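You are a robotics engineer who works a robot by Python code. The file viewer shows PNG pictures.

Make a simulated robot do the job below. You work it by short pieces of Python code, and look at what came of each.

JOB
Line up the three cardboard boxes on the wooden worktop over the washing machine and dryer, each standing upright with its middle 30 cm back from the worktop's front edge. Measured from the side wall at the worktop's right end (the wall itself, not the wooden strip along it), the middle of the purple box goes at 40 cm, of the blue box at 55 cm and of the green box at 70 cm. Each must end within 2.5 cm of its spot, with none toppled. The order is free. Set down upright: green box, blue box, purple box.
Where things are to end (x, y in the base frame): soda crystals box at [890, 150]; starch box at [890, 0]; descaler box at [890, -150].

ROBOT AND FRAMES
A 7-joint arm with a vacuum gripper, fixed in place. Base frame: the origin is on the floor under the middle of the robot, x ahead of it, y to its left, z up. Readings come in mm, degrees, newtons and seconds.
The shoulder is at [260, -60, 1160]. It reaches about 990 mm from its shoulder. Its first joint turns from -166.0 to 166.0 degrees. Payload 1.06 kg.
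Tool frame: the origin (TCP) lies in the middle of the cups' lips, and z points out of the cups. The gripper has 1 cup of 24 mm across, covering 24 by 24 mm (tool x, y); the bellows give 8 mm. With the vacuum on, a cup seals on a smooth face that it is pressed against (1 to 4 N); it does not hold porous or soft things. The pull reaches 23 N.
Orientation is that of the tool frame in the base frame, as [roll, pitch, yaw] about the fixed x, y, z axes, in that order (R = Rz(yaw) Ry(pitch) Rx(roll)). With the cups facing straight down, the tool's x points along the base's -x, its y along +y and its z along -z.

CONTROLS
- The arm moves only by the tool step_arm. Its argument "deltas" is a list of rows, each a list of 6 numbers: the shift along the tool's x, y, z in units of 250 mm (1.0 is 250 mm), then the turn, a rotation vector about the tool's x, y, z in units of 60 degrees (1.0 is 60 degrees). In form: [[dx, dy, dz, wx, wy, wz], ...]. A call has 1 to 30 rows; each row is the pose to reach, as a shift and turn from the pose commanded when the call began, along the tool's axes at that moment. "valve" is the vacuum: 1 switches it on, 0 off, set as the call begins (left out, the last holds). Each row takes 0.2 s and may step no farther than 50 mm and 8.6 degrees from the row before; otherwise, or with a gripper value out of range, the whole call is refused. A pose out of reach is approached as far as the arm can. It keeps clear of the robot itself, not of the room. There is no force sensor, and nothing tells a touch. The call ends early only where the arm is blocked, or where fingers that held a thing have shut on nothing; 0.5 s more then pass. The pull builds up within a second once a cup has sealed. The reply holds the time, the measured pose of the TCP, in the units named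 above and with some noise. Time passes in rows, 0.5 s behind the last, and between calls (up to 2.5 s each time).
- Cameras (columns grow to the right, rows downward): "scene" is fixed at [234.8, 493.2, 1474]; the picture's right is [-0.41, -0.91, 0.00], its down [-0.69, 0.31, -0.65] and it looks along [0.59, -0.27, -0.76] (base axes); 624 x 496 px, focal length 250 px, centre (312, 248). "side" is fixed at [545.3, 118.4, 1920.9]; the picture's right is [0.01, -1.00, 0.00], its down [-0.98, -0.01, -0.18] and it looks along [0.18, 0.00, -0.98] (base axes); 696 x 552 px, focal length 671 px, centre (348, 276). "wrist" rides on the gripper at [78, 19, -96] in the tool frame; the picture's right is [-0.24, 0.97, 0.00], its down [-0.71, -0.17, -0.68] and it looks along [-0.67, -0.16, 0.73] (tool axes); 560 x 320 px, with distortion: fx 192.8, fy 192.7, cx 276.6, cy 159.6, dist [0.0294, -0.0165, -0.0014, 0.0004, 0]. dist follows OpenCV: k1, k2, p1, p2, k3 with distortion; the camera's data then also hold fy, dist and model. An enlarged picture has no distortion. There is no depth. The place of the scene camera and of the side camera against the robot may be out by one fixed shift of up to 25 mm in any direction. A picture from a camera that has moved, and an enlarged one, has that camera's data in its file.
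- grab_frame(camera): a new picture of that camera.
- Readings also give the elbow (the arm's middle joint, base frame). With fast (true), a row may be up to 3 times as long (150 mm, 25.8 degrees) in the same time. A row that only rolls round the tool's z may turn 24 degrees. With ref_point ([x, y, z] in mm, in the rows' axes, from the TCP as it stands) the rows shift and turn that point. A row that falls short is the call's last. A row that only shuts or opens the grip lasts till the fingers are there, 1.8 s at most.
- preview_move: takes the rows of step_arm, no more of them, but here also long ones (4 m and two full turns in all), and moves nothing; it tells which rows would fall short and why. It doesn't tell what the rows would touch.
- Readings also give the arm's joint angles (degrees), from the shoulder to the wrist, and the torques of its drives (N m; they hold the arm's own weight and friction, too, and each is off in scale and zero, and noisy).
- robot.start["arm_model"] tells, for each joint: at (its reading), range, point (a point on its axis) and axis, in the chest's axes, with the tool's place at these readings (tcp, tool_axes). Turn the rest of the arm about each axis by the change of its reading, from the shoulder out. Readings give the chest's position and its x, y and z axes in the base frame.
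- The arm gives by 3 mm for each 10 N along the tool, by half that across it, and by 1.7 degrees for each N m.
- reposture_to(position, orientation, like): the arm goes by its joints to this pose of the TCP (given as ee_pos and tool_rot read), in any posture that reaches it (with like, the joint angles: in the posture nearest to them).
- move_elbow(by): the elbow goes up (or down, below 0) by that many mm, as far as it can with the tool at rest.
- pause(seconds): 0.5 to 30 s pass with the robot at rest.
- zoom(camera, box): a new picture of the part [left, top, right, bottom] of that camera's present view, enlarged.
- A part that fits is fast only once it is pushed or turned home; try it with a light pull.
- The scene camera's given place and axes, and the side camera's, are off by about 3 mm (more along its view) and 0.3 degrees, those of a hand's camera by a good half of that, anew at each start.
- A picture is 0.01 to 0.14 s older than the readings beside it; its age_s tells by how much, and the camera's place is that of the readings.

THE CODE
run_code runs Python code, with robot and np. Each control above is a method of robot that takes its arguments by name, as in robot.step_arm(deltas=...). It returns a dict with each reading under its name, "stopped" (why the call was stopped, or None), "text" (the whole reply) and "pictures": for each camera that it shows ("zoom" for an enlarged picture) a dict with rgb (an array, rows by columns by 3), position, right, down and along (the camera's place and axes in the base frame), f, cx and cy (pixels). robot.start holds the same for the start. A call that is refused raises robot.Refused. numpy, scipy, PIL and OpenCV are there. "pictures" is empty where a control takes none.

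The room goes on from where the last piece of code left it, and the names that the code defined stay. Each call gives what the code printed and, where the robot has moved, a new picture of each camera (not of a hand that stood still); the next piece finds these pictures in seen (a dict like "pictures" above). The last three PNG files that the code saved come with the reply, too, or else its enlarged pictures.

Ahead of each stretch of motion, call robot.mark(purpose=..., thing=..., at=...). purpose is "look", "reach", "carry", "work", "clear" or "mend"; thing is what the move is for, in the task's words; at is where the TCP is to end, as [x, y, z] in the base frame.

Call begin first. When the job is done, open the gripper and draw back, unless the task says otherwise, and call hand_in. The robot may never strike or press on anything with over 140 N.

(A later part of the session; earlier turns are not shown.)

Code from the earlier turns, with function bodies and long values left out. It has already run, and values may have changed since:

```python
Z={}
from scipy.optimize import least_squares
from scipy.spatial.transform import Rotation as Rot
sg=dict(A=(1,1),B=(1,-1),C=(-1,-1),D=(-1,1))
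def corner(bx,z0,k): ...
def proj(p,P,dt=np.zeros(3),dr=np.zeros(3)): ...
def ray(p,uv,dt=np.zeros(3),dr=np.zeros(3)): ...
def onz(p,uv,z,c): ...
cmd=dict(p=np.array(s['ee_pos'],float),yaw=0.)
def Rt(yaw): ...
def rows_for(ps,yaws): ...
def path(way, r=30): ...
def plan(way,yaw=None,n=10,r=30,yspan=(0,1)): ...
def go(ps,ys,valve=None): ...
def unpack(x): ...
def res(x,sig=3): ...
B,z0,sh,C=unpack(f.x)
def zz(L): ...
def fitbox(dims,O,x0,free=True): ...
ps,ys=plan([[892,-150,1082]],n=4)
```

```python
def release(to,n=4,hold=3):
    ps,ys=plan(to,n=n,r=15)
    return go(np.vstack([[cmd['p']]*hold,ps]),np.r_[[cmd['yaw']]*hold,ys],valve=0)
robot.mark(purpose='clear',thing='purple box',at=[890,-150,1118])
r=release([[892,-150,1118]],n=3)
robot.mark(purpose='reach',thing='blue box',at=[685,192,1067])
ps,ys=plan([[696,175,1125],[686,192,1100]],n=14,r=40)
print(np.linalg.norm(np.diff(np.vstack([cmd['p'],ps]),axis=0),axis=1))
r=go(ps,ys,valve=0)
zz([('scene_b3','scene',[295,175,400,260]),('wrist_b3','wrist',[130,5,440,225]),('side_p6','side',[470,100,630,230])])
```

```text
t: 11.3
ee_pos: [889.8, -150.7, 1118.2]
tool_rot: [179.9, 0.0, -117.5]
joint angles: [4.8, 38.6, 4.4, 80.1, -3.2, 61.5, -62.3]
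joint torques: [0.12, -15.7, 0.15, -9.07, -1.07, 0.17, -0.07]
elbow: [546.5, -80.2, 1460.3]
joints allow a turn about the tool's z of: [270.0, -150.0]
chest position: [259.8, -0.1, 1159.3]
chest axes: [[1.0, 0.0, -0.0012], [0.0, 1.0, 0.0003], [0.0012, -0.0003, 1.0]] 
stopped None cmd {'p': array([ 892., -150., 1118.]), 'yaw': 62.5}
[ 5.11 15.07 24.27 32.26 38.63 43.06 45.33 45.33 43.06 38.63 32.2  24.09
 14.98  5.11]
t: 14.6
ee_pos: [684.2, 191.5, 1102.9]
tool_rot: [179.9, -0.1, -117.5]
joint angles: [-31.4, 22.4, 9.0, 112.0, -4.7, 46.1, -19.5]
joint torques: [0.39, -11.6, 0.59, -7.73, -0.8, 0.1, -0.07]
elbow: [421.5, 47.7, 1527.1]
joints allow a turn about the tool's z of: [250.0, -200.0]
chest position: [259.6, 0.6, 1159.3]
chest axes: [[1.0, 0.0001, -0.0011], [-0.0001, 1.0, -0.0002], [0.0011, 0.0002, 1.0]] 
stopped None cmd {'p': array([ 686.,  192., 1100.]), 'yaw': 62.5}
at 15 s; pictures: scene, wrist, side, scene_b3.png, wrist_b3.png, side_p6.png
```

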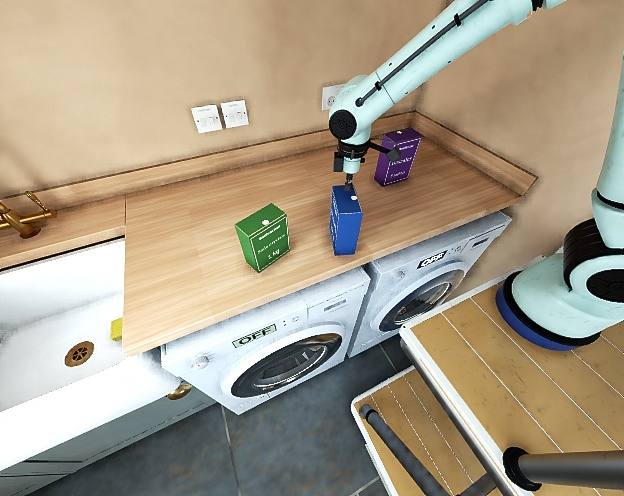

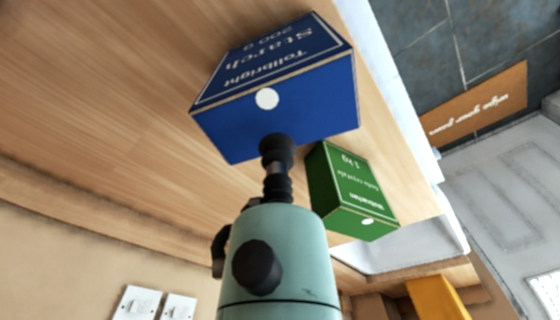

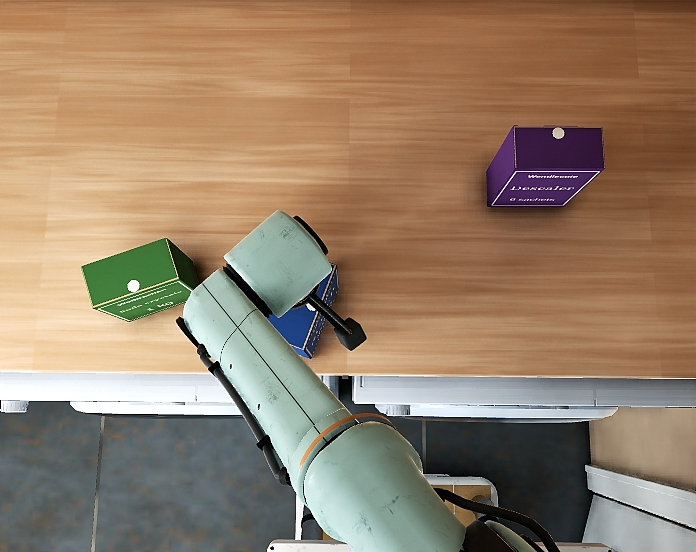

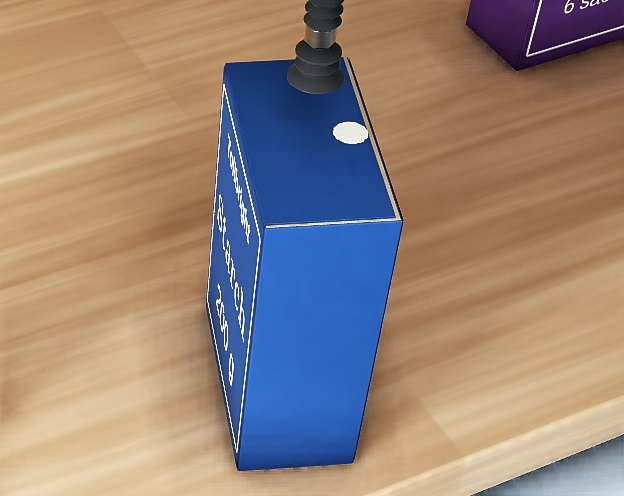

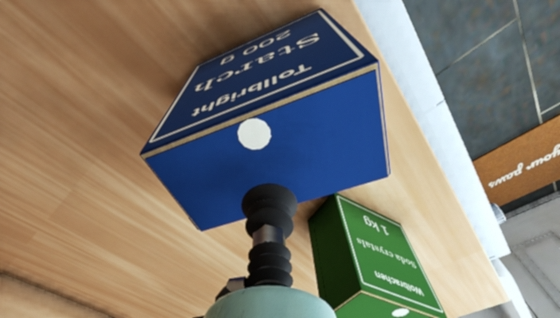

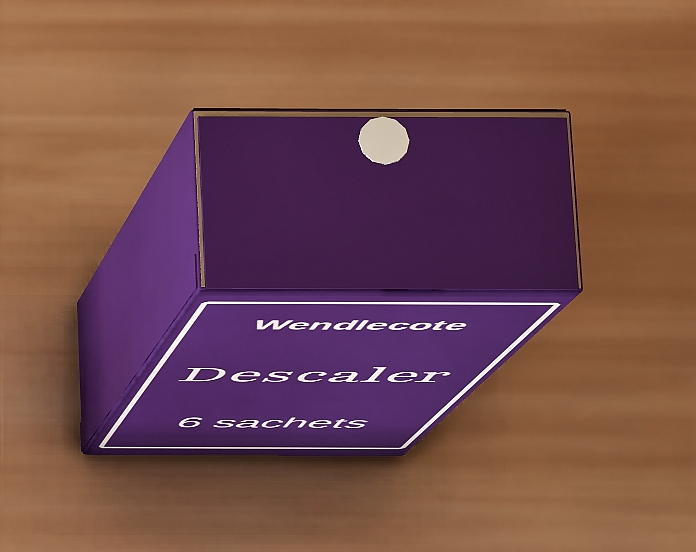

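```python
fitbox(B['b'][3:],{'wrist_b3':dict(B=(139,154),C=(379,62),D=(390,176),A=(200,231),c=(321,8),b=(197,65))},[685,192,1068,-20],False)
robot.mark(purpose='reach',thing='blue box',at=[685,192,1066])
ps,ys=plan([[686,192.3,1065]],n=5)
r=go(np.vstack([ps,ps[-1]]),np.r_[ys,ys[-1]],valve=1)
zz([('scene_b4','scene',[295,175,400,260]),('wrist_b4','wrist',[130,5,440,225])])
```

```text
top centre [ 683.76  191.7  1068.95] yaw -19.974664929835505 tilt [-0. -0.] bottom [683.76 191.7  905.62] rms 0.8148398332838059
t: 15.8
ee_pos: [684.8, 193.1, 1069.2]
tool_rot: [179.9, 0.0, -117.5]
joint angles: [-31.9, 25.4, 8.5, 113.7, -5.5, 41.3, -18.8]
joint torques: [0.25, -2.59, 0.11, 0.22, 0.51, 0.04, -0.07]
elbow: [436.7, 56.7, 1515.8]
joints allow a turn about the tool's z of: [250.0, -200.0]
chest position: [259.1, 0.4, 1159.5]
chest axes: [[1.0, 0.0, -0.0006], [0.0, 1.0, 0.0], [0.0006, 0.0, 1.0]] 
stopped None cmd {'p': array([ 686. ,  192.3, 1065. ]), 'yaw': 62.5}
at 16 s; pictures: scene, wrist, side, scene_b4.png, wrist_b4.png
```

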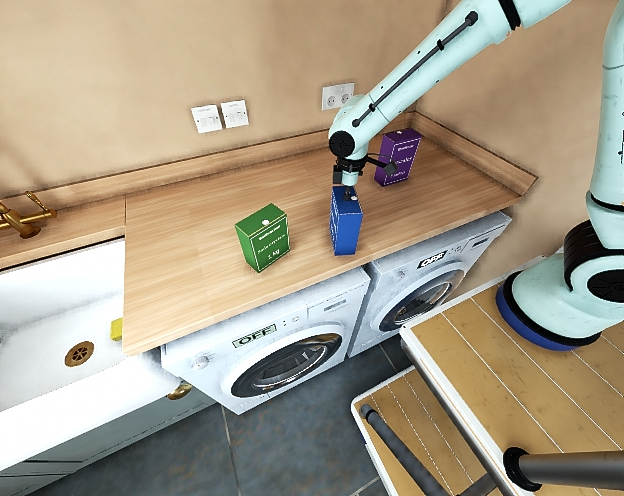

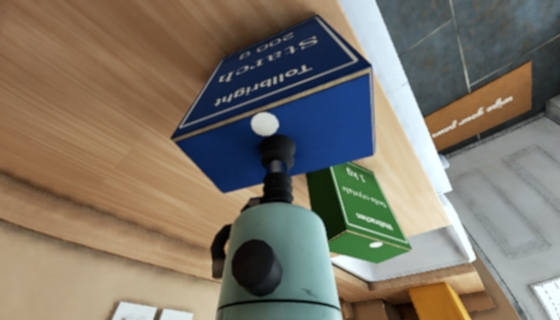

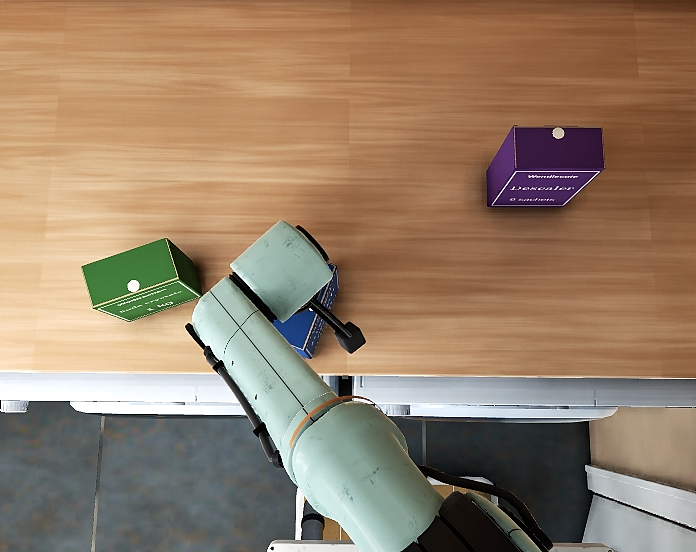

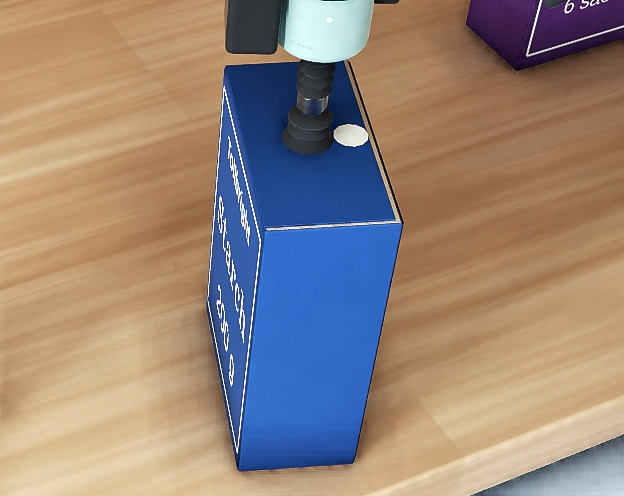

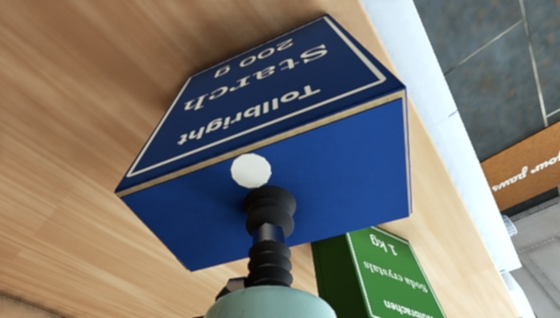

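```python
robot.mark(purpose='carry',thing='blue box',at=[890,0,1069])
ps,ys=plan([[686,192.3,1110],[892,0.5,1110],[892,0.5,1067.5]],yaw=-7.6,n=20,r=28,yspan=(0.08,0.85))
print(np.linalg.norm(np.diff(np.vstack([cmd['p'],ps]),axis=0),axis=1),np.diff(np.r_[cmd['yaw'],ys]))
r=go(ps,ys,valve=1)
zz([('scene_b5','scene',[310,120,415,205]),('side_b5','side',[370,100,530,230]),('side_g2','side',[60,210,220,340])])
```

```text
[ 2.14  6.37 10.44 14.14 17.2  20.67 23.27 25.21 26.54 27.21 27.21 26.54
 25.21 23.27 20.71 17.25 14.11 10.44  6.37  2.14] [ 0.    0.    0.   -1.41 -4.64 -5.43 -6.09 -6.6  -6.95 -7.12 -7.12 -6.95
 -6.6  -6.09 -5.11  0.    0.    0.    0.    0.  ]
t: 20.2
ee_pos: [889.7, 1.2, 1069.3]
tool_rot: [-179.9, 0.0, 172.5]
joint angles: [-16.7, 42.4, -7.9, 81.7, 6.2, 56.4, 14.9]
joint torques: [-1.07, -7.59, 0.93, -1.63, 0.8, 0.1, -0.04]
elbow: [555.8, 23.0, 1439.3]
joints allow a turn about the tool's z of: [180.0, -230.0]
chest position: [259.4, 0.2, 1159.4]
chest axes: [[1.0, -0.0001, -0.0009], [0.0001, 1.0, 0.0001], [0.0009, -0.0001, 1.0]] 
stopped None cmd {'p': array([ 892. ,    0.5, 1067.5]), 'yaw': -7.599999999999994}
at 20 s; pictures: scene, wrist, side, scene_b5.png, side_b5.png, side_g2.png
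```

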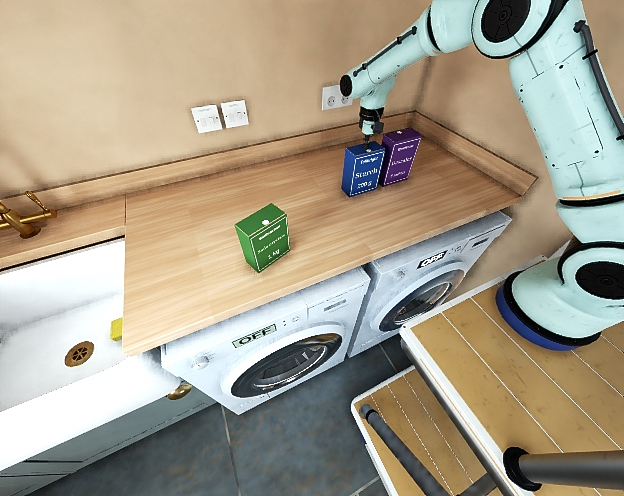

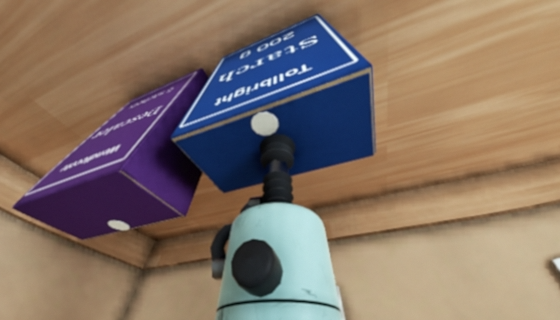

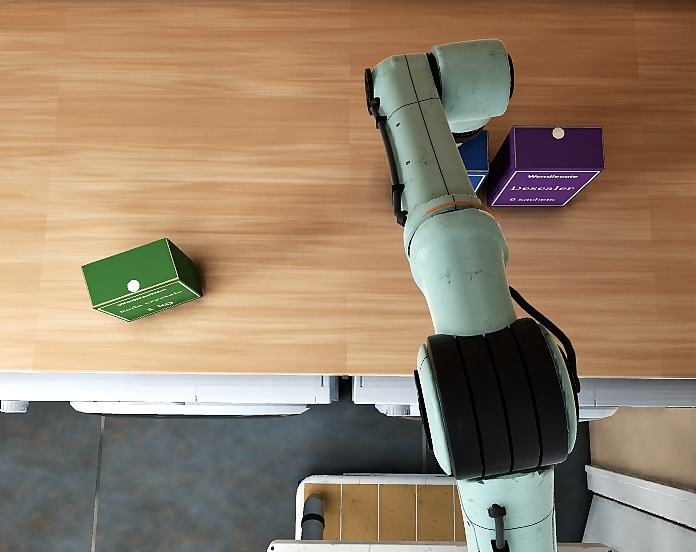

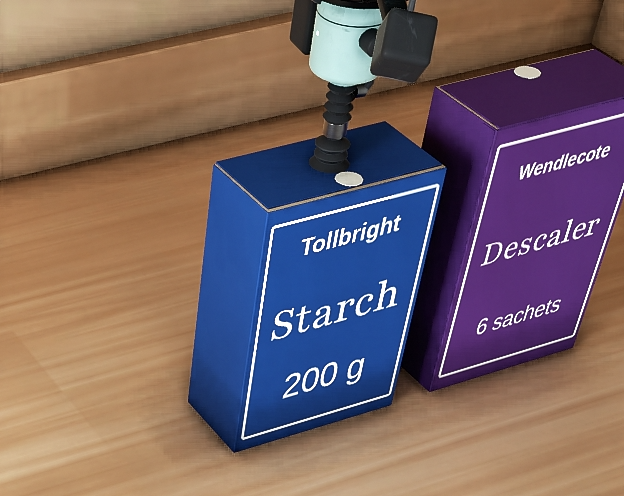

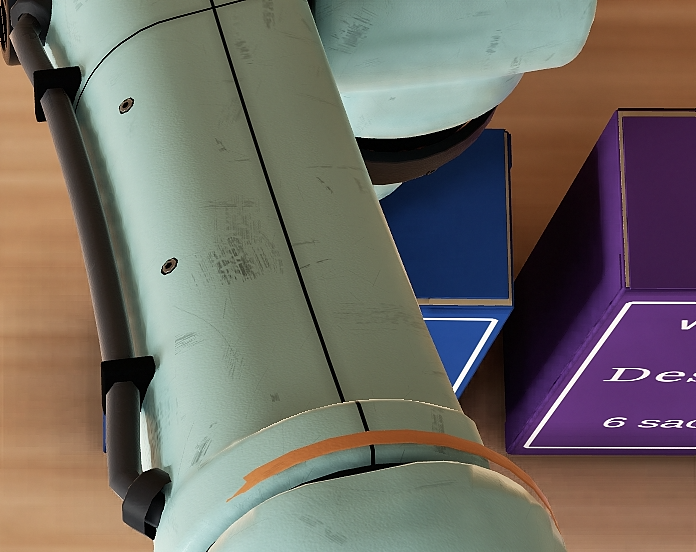

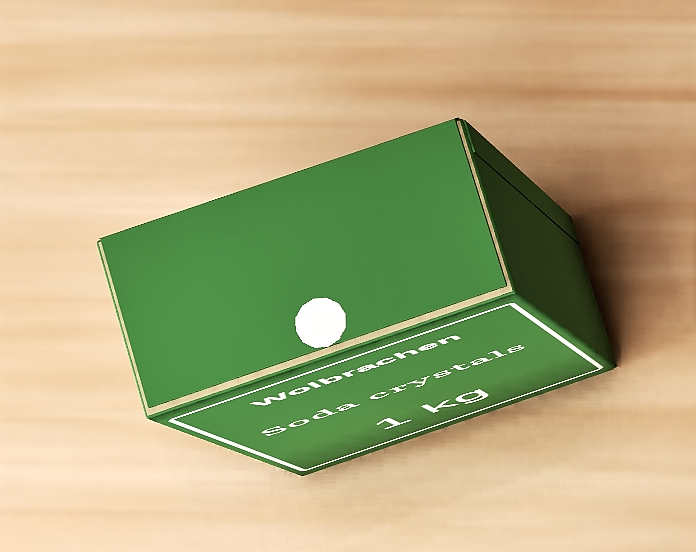

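```python
x=fitbox(B['b'][3:],{'scene_b5':dict(D=(215,163),C=(267,211),B=(446,167),A=(386,122),d=(187,402),c=(233,453),b=(392,404)),'side_b5':dict(A=(509,129),B=(514,306))},[890,0,1068,-90])
assert x[2]<1070.5
robot.mark(purpose='clear',thing='blue box',at=[890,0,1104])
r=release([[892,0.5,1104]],n=3)
robot.mark(purpose='reach',thing='green box',at=[720,419,1052])
ps,ys=plan([[729,400,1110],[721.5,419,1085]],n=15,r=40)
print(np.linalg.norm(np.diff(np.vstack([cmd['p'],ps]),axis=0),axis=1))
r=go(ps,ys,valve=0)
zz([('scene_g3','scene',[210,195,315,280]),('wrist_g3','wrist',[130,5,440,225]),('side_b6','side',[370,100,530,230])])
```

```text
top centre [ 891.62    0.   1068.27] yaw -90.2641774500534 tilt [0.35 0.23] bottom [890.95   1.01 904.94] rms 0.9585639873468036
t: 22.2
ee_pos: [888.9, 2.1, 1104.9]
tool_rot: [-179.9, 0.0, 172.5]
joint angles: [-16.6, 40.0, -7.9, 80.1, 5.7, 60.3, 15.3]
joint torques: [-0.45, -16.24, -1.12, -8.48, -1.06, 0.13, -0.02]
elbow: [543.1, 17.1, 1451.6]
joints allow a turn about the tool's z of: [180.0, -230.0]
chest position: [259.9, 0.3, 1159.2]
chest axes: [[1.0, 0.0, -0.0013], [0.0, 1.0, 0.0], [0.0013, 0.0, 1.0]] 
stopped None cmd {'p': array([ 892. ,    0.5, 1104. ]), 'yaw': -7.599999999999994}
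[ 5.03 14.86 24.04 32.17 38.9  43.92 47.03 48.08 47.03 43.92 38.9  32.11
 23.86 14.78  5.03]
t: 26.1
ee_pos: [720.7, 418.4, 1084.7]
tool_rot: [-179.8, -0.1, 172.4]
joint angles: [-54.3, 45.2, -3.9, 73.2, 3.1, 61.8, 57.7]
joint torques: [0.01, -17.58, -0.79, -8.88, -1.03, 0.07, -0.06]
elbow: [451.7, 198.5, 1427.8]
joints allow a turn about the tool's z of: [130.0, -270.0]
chest position: [262.8, 0.9, 1159.3]
chest axes: [[1.0, 0.0001, -0.0011], [-0.0001, 1.0, -0.0007], [0.0011, 0.0007, 1.0]] 
stopped None cmd {'p': array([ 721.5,  419. , 1085. ]), 'yaw': -7.599999999999994}
at 26 s; pictures: scene, wrist, side, scene_g3.png, wrist_g3.png, side_b6.png
```

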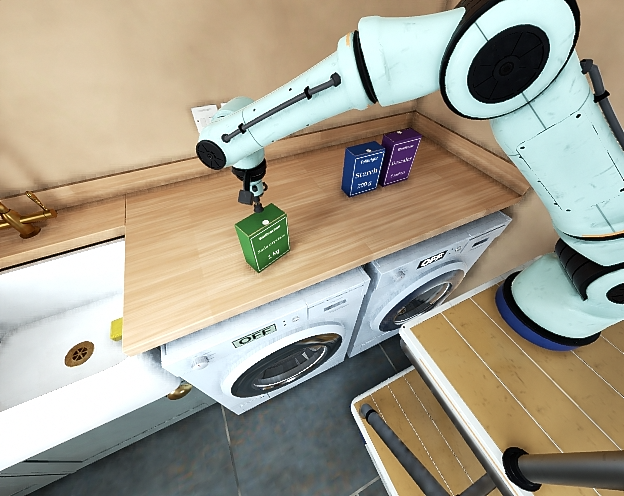

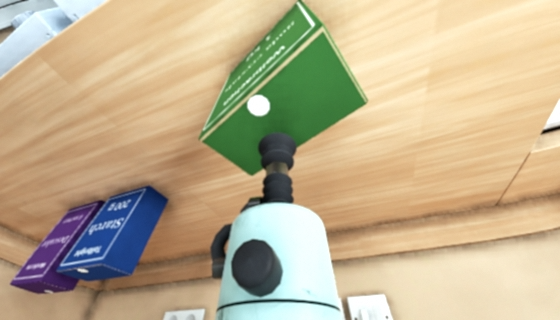

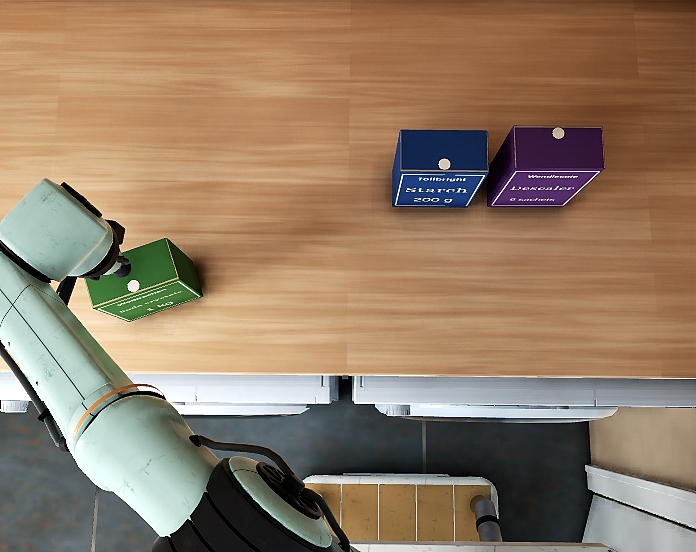

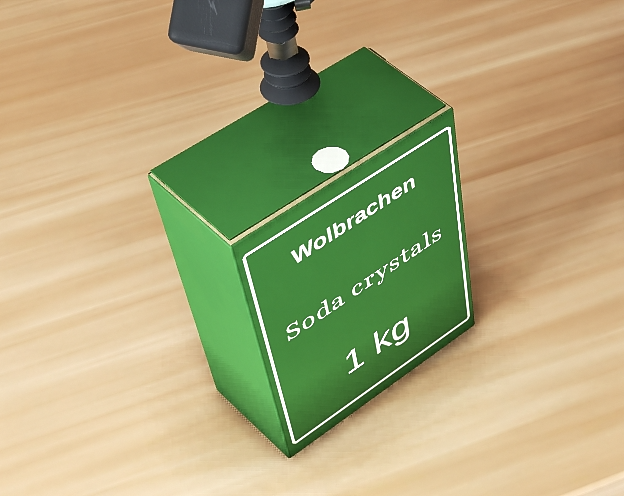

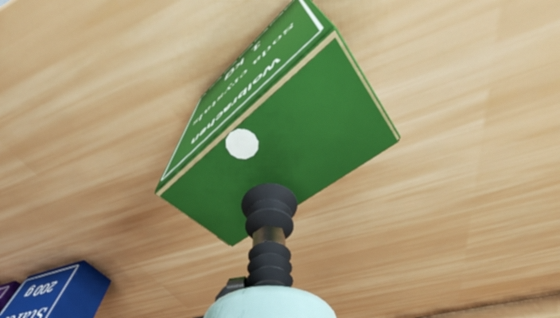

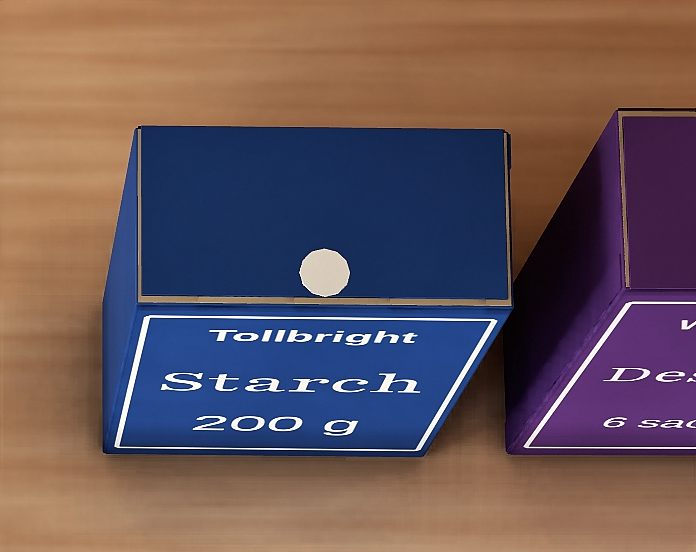

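```python
fitbox(B['g'][3:],{'wrist_g3':dict(C=(154,192),D=(336,29),A=(401,139),B=(232,247))},[720,419,1054,20],False)
robot.mark(purpose='reach',thing='green box',at=[720,419,1052])
ps,ys=plan([[721.5,419.3,1051]],n=5)
r=go(np.vstack([ps,ps[-1],ps[-1]]),np.r_[ys,ys[-1],ys[-1]],valve=1)
zz([('scene_g4','scene',[210,195,315,280]),('wrist_g4','wrist',[130,5,440,225])])
```

```text
top centre [ 721.08  418.47 1053.88] yaw 19.867349346033713 tilt [-0. -0.] bottom [721.08 418.47 905.23] rms 0.6964169790321976
t: 27.6
ee_pos: [718.9, 419.5, 1053.2]
tool_rot: [-179.9, -0.1, 172.5]
joint angles: [-54.4, 47.3, -3.8, 74.4, 3.3, 58.4, 57.6]
joint torques: [1.04, -5.73, 0.29, 0.25, 0.64, 0.1, -0.04]
elbow: [453.1, 208.4, 1409.2]
joints allow a turn about the tool's z of: [130.0, -270.0]
chest position: [261.2, -0.6, 1159.9]
chest axes: [[1.0, 0.0, -0.0006], [0.0, 1.0, -0.0003], [0.0006, 0.0003, 1.0]] 
stopped None cmd {'p': array([ 721.5,  419.3, 1051. ]), 'yaw': -7.599999999999994}
at 28 s; pictures: scene, wrist, side, scene_g4.png, wrist_g4.png
```

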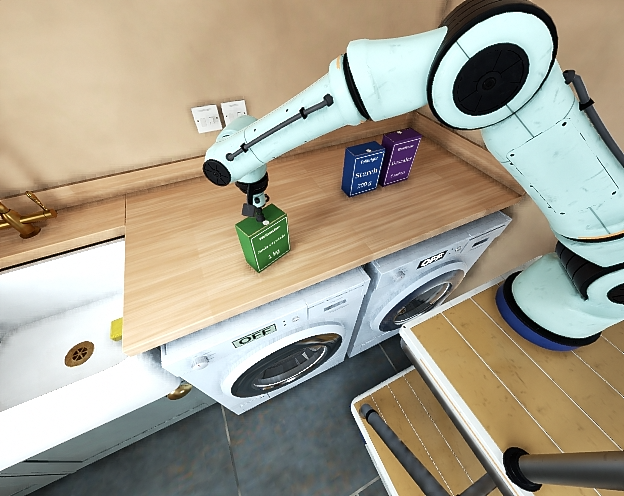

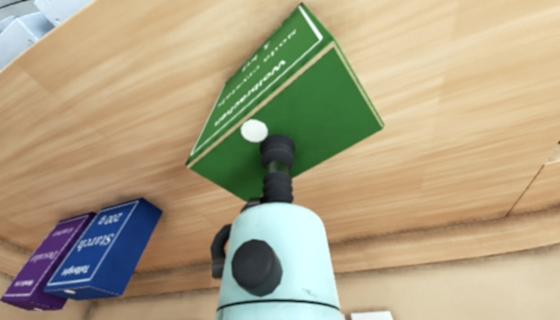

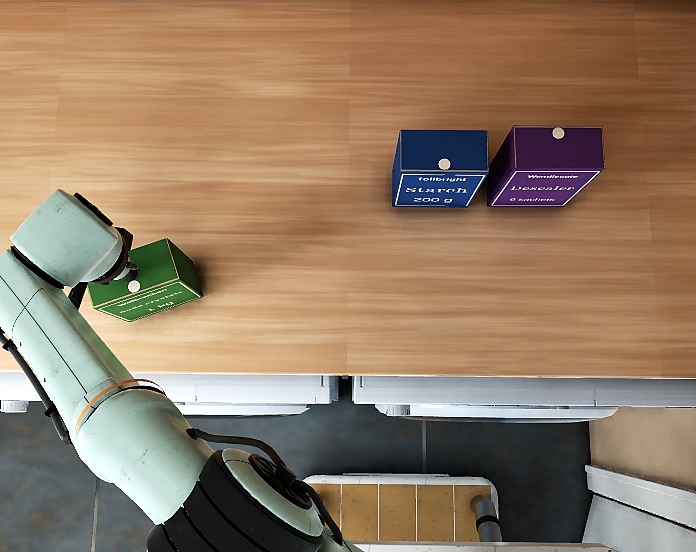

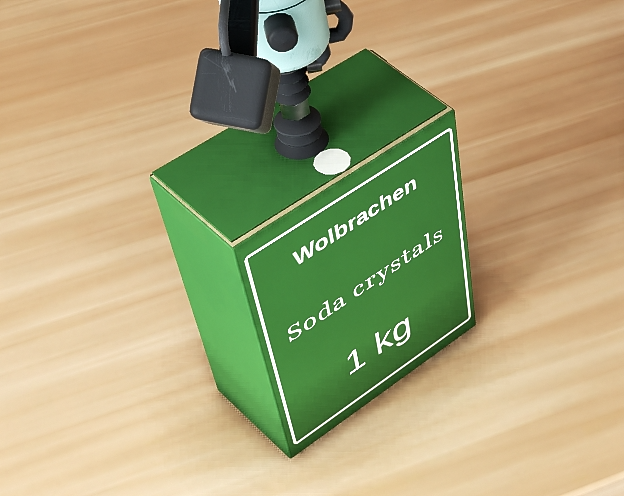

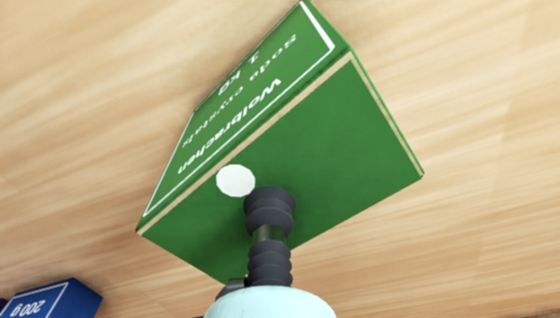

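```python
robot.mark(purpose='carry',thing='green box',at=[890,150,1054])
ps,ys=plan([[721.5,419.3,1082]],n=5)
r=go(ps,ys,valve=1)
zz([('scene_g5','scene',[210,190,315,275]),('wrist_g5','wrist',[130,5,440,225])])
```

```text
t: 29.3
ee_pos: [719.0, 419.8, 1083.2]
tool_rot: [-179.8, -0.1, 172.4]
joint angles: [-55.1, 45.5, -5.1, 73.1, 4.1, 61.7, 57.1]
joint torques: [0.0, -9.18, 0.3, -2.83, 0.35, 0.11, -0.03]
elbow: [448.3, 203.1, 1423.1]
joints allow a turn about the tool's z of: [130.0, -270.0]
chest position: [261.5, -0.4, 1159.8]
chest axes: [[1.0, 0.0, -0.0009], [0.0, 1.0, -0.0004], [0.0009, 0.0004, 1.0]] 
stopped None cmd {'p': array([ 721.5,  419.3, 1082. ]), 'yaw': -7.599999999999994}
at 29 s; pictures: scene, wrist, side, scene_g5.png, wrist_g5.png
```

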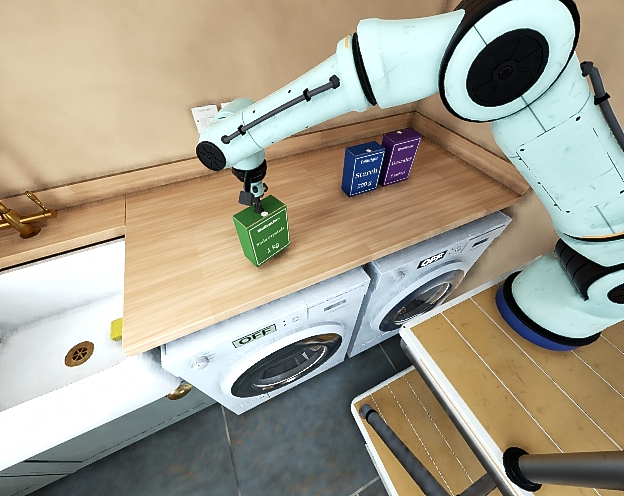

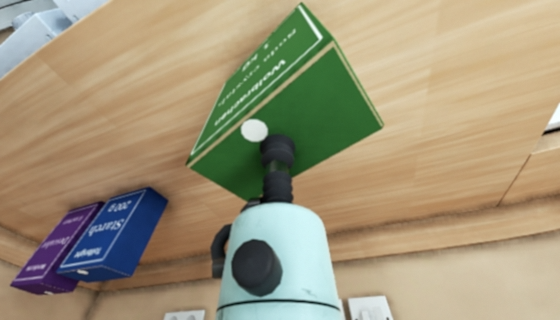

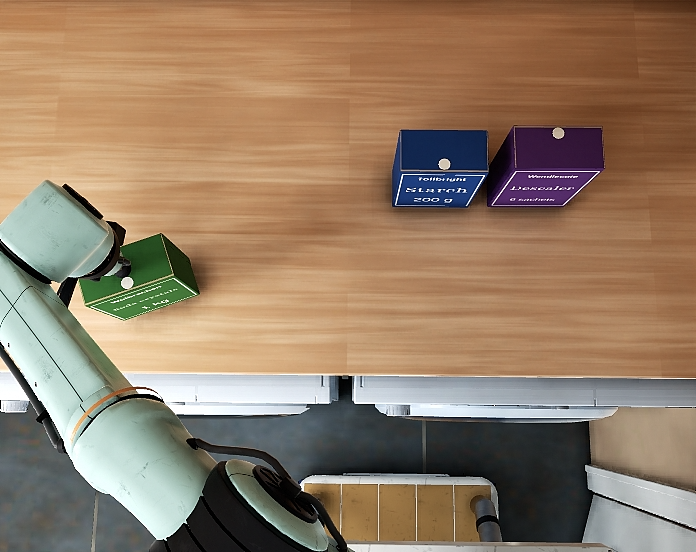

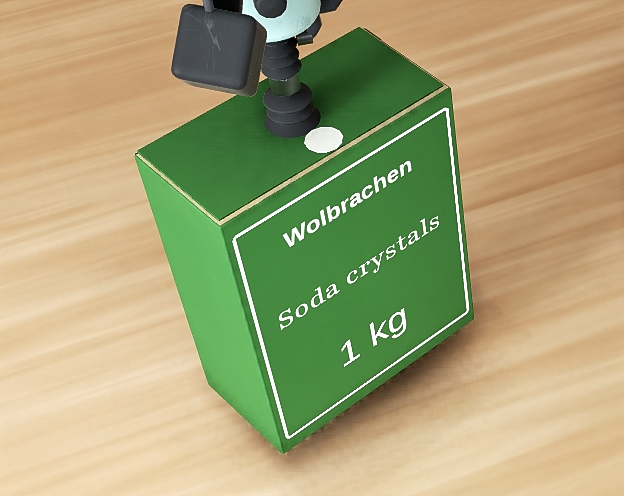

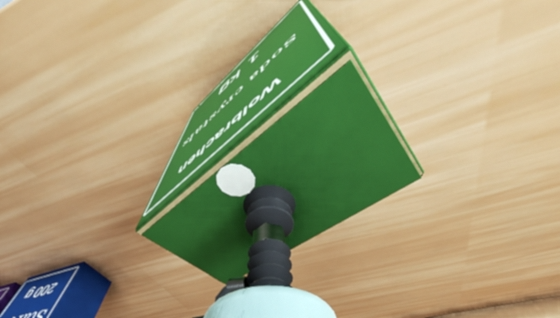

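```python
robot.mark(purpose='carry',thing='green box',at=[890,150,1054])
ps,ys=plan([[892,150,1086],[892,150,1052.5]],yaw=-27.6,n=19,r=22,yspan=(0,0.85))
r=go(ps,ys,valve=1)
zz([('scene_g6','scene',[270,135,375,220])])
```

```text
t: 33.5
ee_pos: [889.2, 149.7, 1054.3]
tool_rot: [-179.8, 0.0, 152.6]
joint angles: [-29.7, 48.0, -9.4, 73.5, 8.1, 59.4, 46.6]
joint torques: [0.01, -8.58, 0.03, -1.55, 0.49, 0.05, -0.04]
elbow: [551.4, 97.1, 1407.4]
joints allow a turn about the tool's z of: [140.0, -260.0]
chest position: [261.5, -0.7, 1159.8]
chest axes: [[1.0, -0.0001, -0.0009], [0.0001, 1.0, -0.0002], [0.0009, 0.0002, 1.0]] 
stopped None cmd {'p': array([ 892. ,  150. , 1052.5]), 'yaw': -27.6}
at 34 s; pictures: scene, wrist, side, scene_g6.png
```

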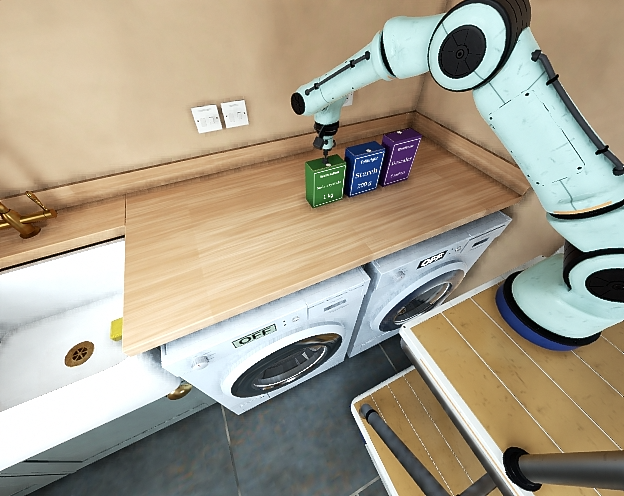

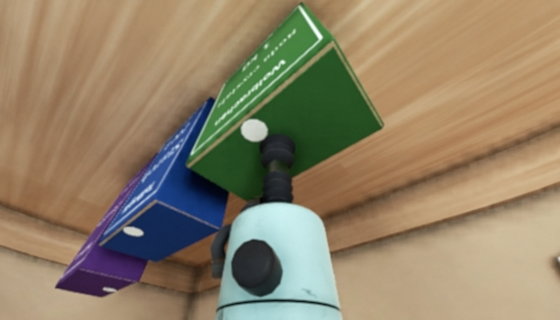

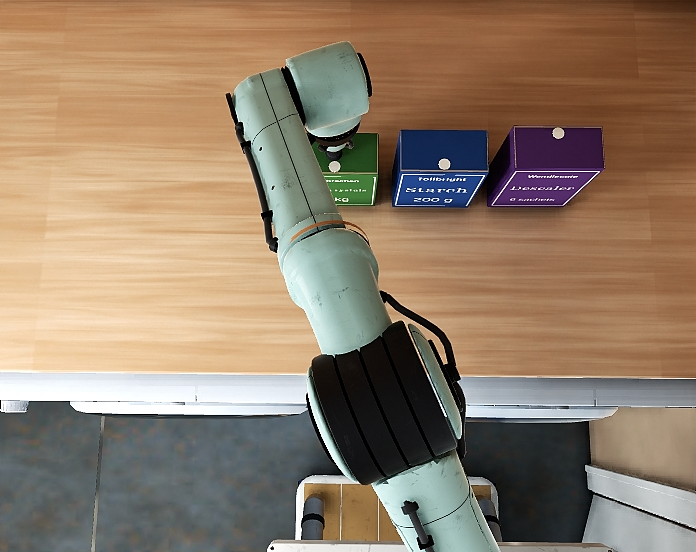

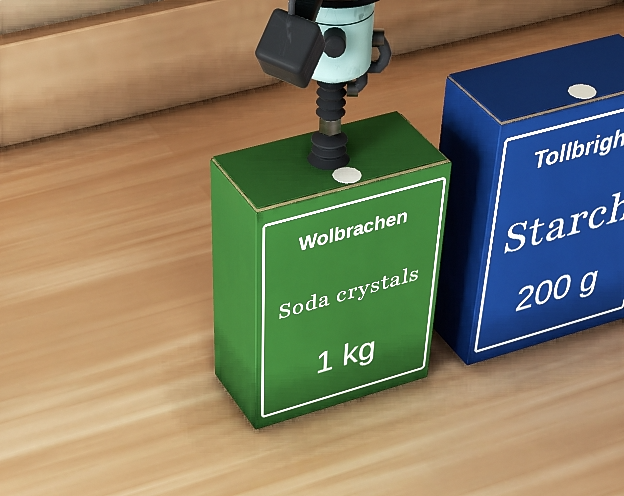

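```python
x=fitbox(B['g'][3:],{'scene_g6':dict(A=(211,158),D=(257,211),C=(451,161),B=(396,111),a=(214,374),d=(256,429),c=(429,376))},[890,150,1054,0])
assert x[2]<1058
robot.mark(purpose='clear',thing='green box',at=[730,150,1180])
r=release([[892,150,1115],[730,150,1180]],n=10)
zz([('side_f1','side',[270,80,500,260]),('side_f2','side',[470,100,630,230]),('scene_f','scene',[290,105,440,225])])
```

```text
top centre [ 890.62  149.74 1054.56] yaw 0.8122901675580015 tilt [0.16 0.14] bottom [890.25 150.15 905.91] rms 0.9368166883187475
t: 36.9
ee_pos: [728.2, 149.1, 1180.4]
tool_rot: [-179.8, 0.0, 152.6]
joint angles: [-42.0, 20.5, -13.0, 101.0, 5.2, 59.3, 54.5]
joint torques: [0.6, -10.98, -0.7, -8.99, -0.96, 0.18, -0.08]
elbow: [400.0, 53.4, 1533.7]
joints allow a turn about the tool's z of: [160.0, -290.0]
chest position: [261.7, -0.7, 1159.7]
chest axes: [[1.0, 0.0, -0.001], [0.0, 1.0, -0.0002], [0.001, 0.0002, 1.0]] 
stopped None cmd {'p': array([ 730.,  150., 1180.]), 'yaw': -27.6}
at 37 s; pictures: scene, wrist, side, side_f1.png, side_f2.png, scene_f.png
```

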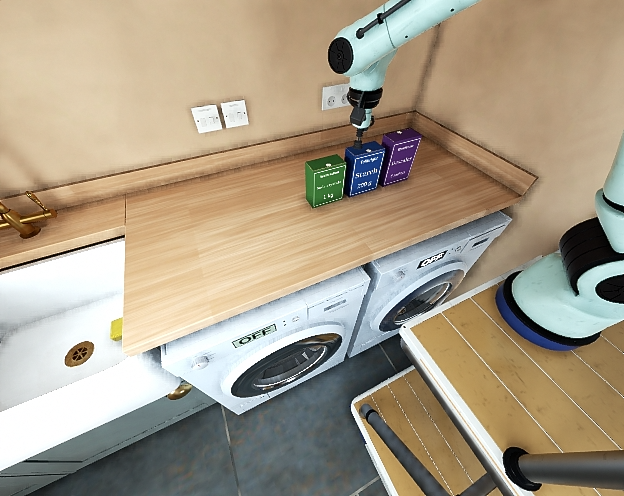

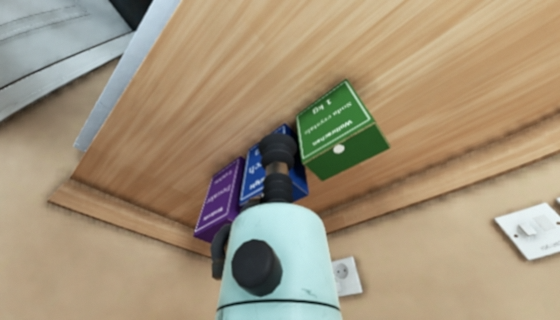

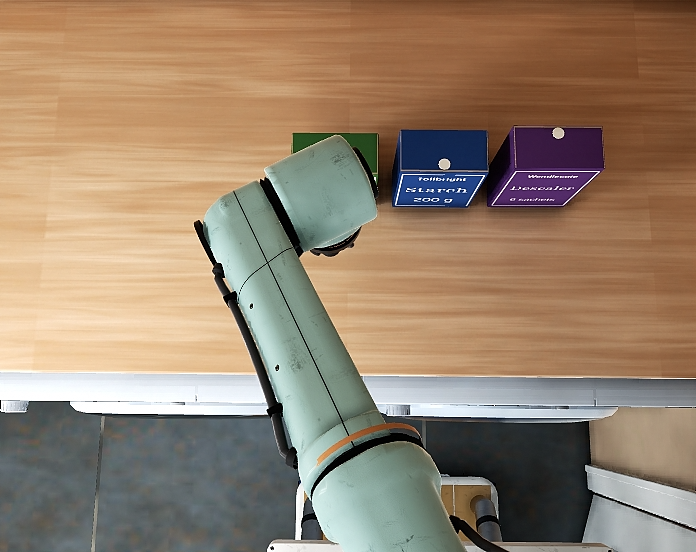

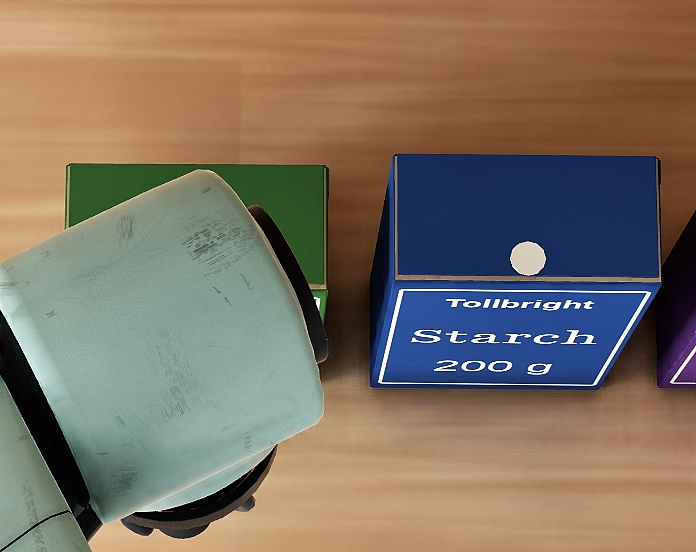

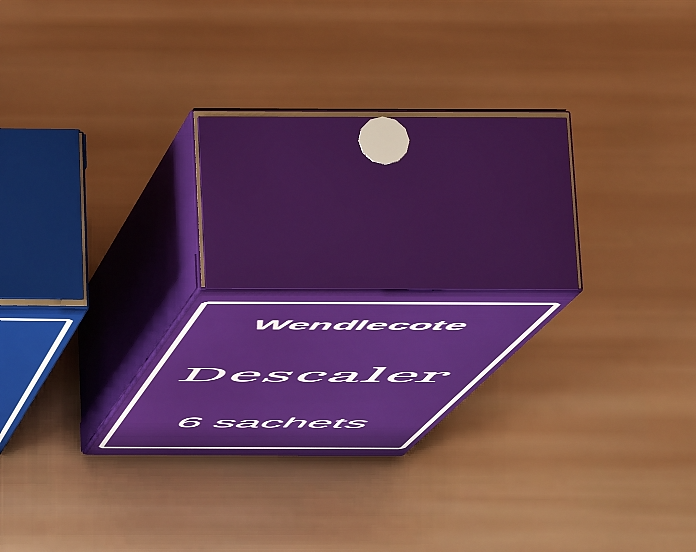

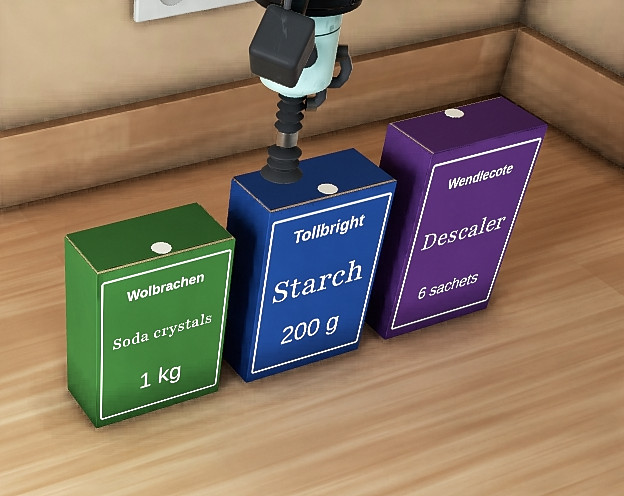

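```python
fitbox(B['g'][3:],{'scene_f':dict(A=(65,235),D=(98,275),C=(236,237),B=(197,202),a=(67,389),d=(97,428),c=(221,390)),'side_f1':dict(A=(66,163),B=(329,165),C=(328,290))},[890,150,1054,0])
fitbox(B['b'][3:],{'scene_f':dict(D=(232,177),C=(270,212),B=(397,180),A=(354,148),c=(246,383),b=(359,348)),'side_f1':dict(D=(393,153),A=(661,157),B=(662,283),C=(394,280),c=(370,387),b=(600,389))},[890,0,1068,-90])
fitbox(B['p'][3:],{'scene_f':dict(B=(388,123),A=(433,154),D=(548,125),C=(502,95),a=(385,339),d=(489,307)),'side_f2':dict(B=(192,108),C=(571,110),D=(583,291),A=(198,289),a=(81,453),d=(408,456))},[890,-150,1083,90])
```

```text
top centre [ 890.61  148.97 1054.53] yaw 0.3109925143578846 tilt [-0.04  0.  ] bottom [890.6  148.86 905.88] rms 1.084411334860467
top centre [ 890.45    0.83 1069.31] yaw -90.19917387666698 tilt [-0.12 -0.2 ] bottom [891.02   0.5  905.98] rms 1.0328225907628046
top centre [ 891.71 -149.65 1084.21] yaw 90.10129721413745 tilt [-0.26 -0.32] bottom [ 892.72 -150.45  906.07] rms 1.2120061652770302
at 37 s; pictures: none, as the robot has not moved
```

Request:
hand_in()

```text
Handed in.
```

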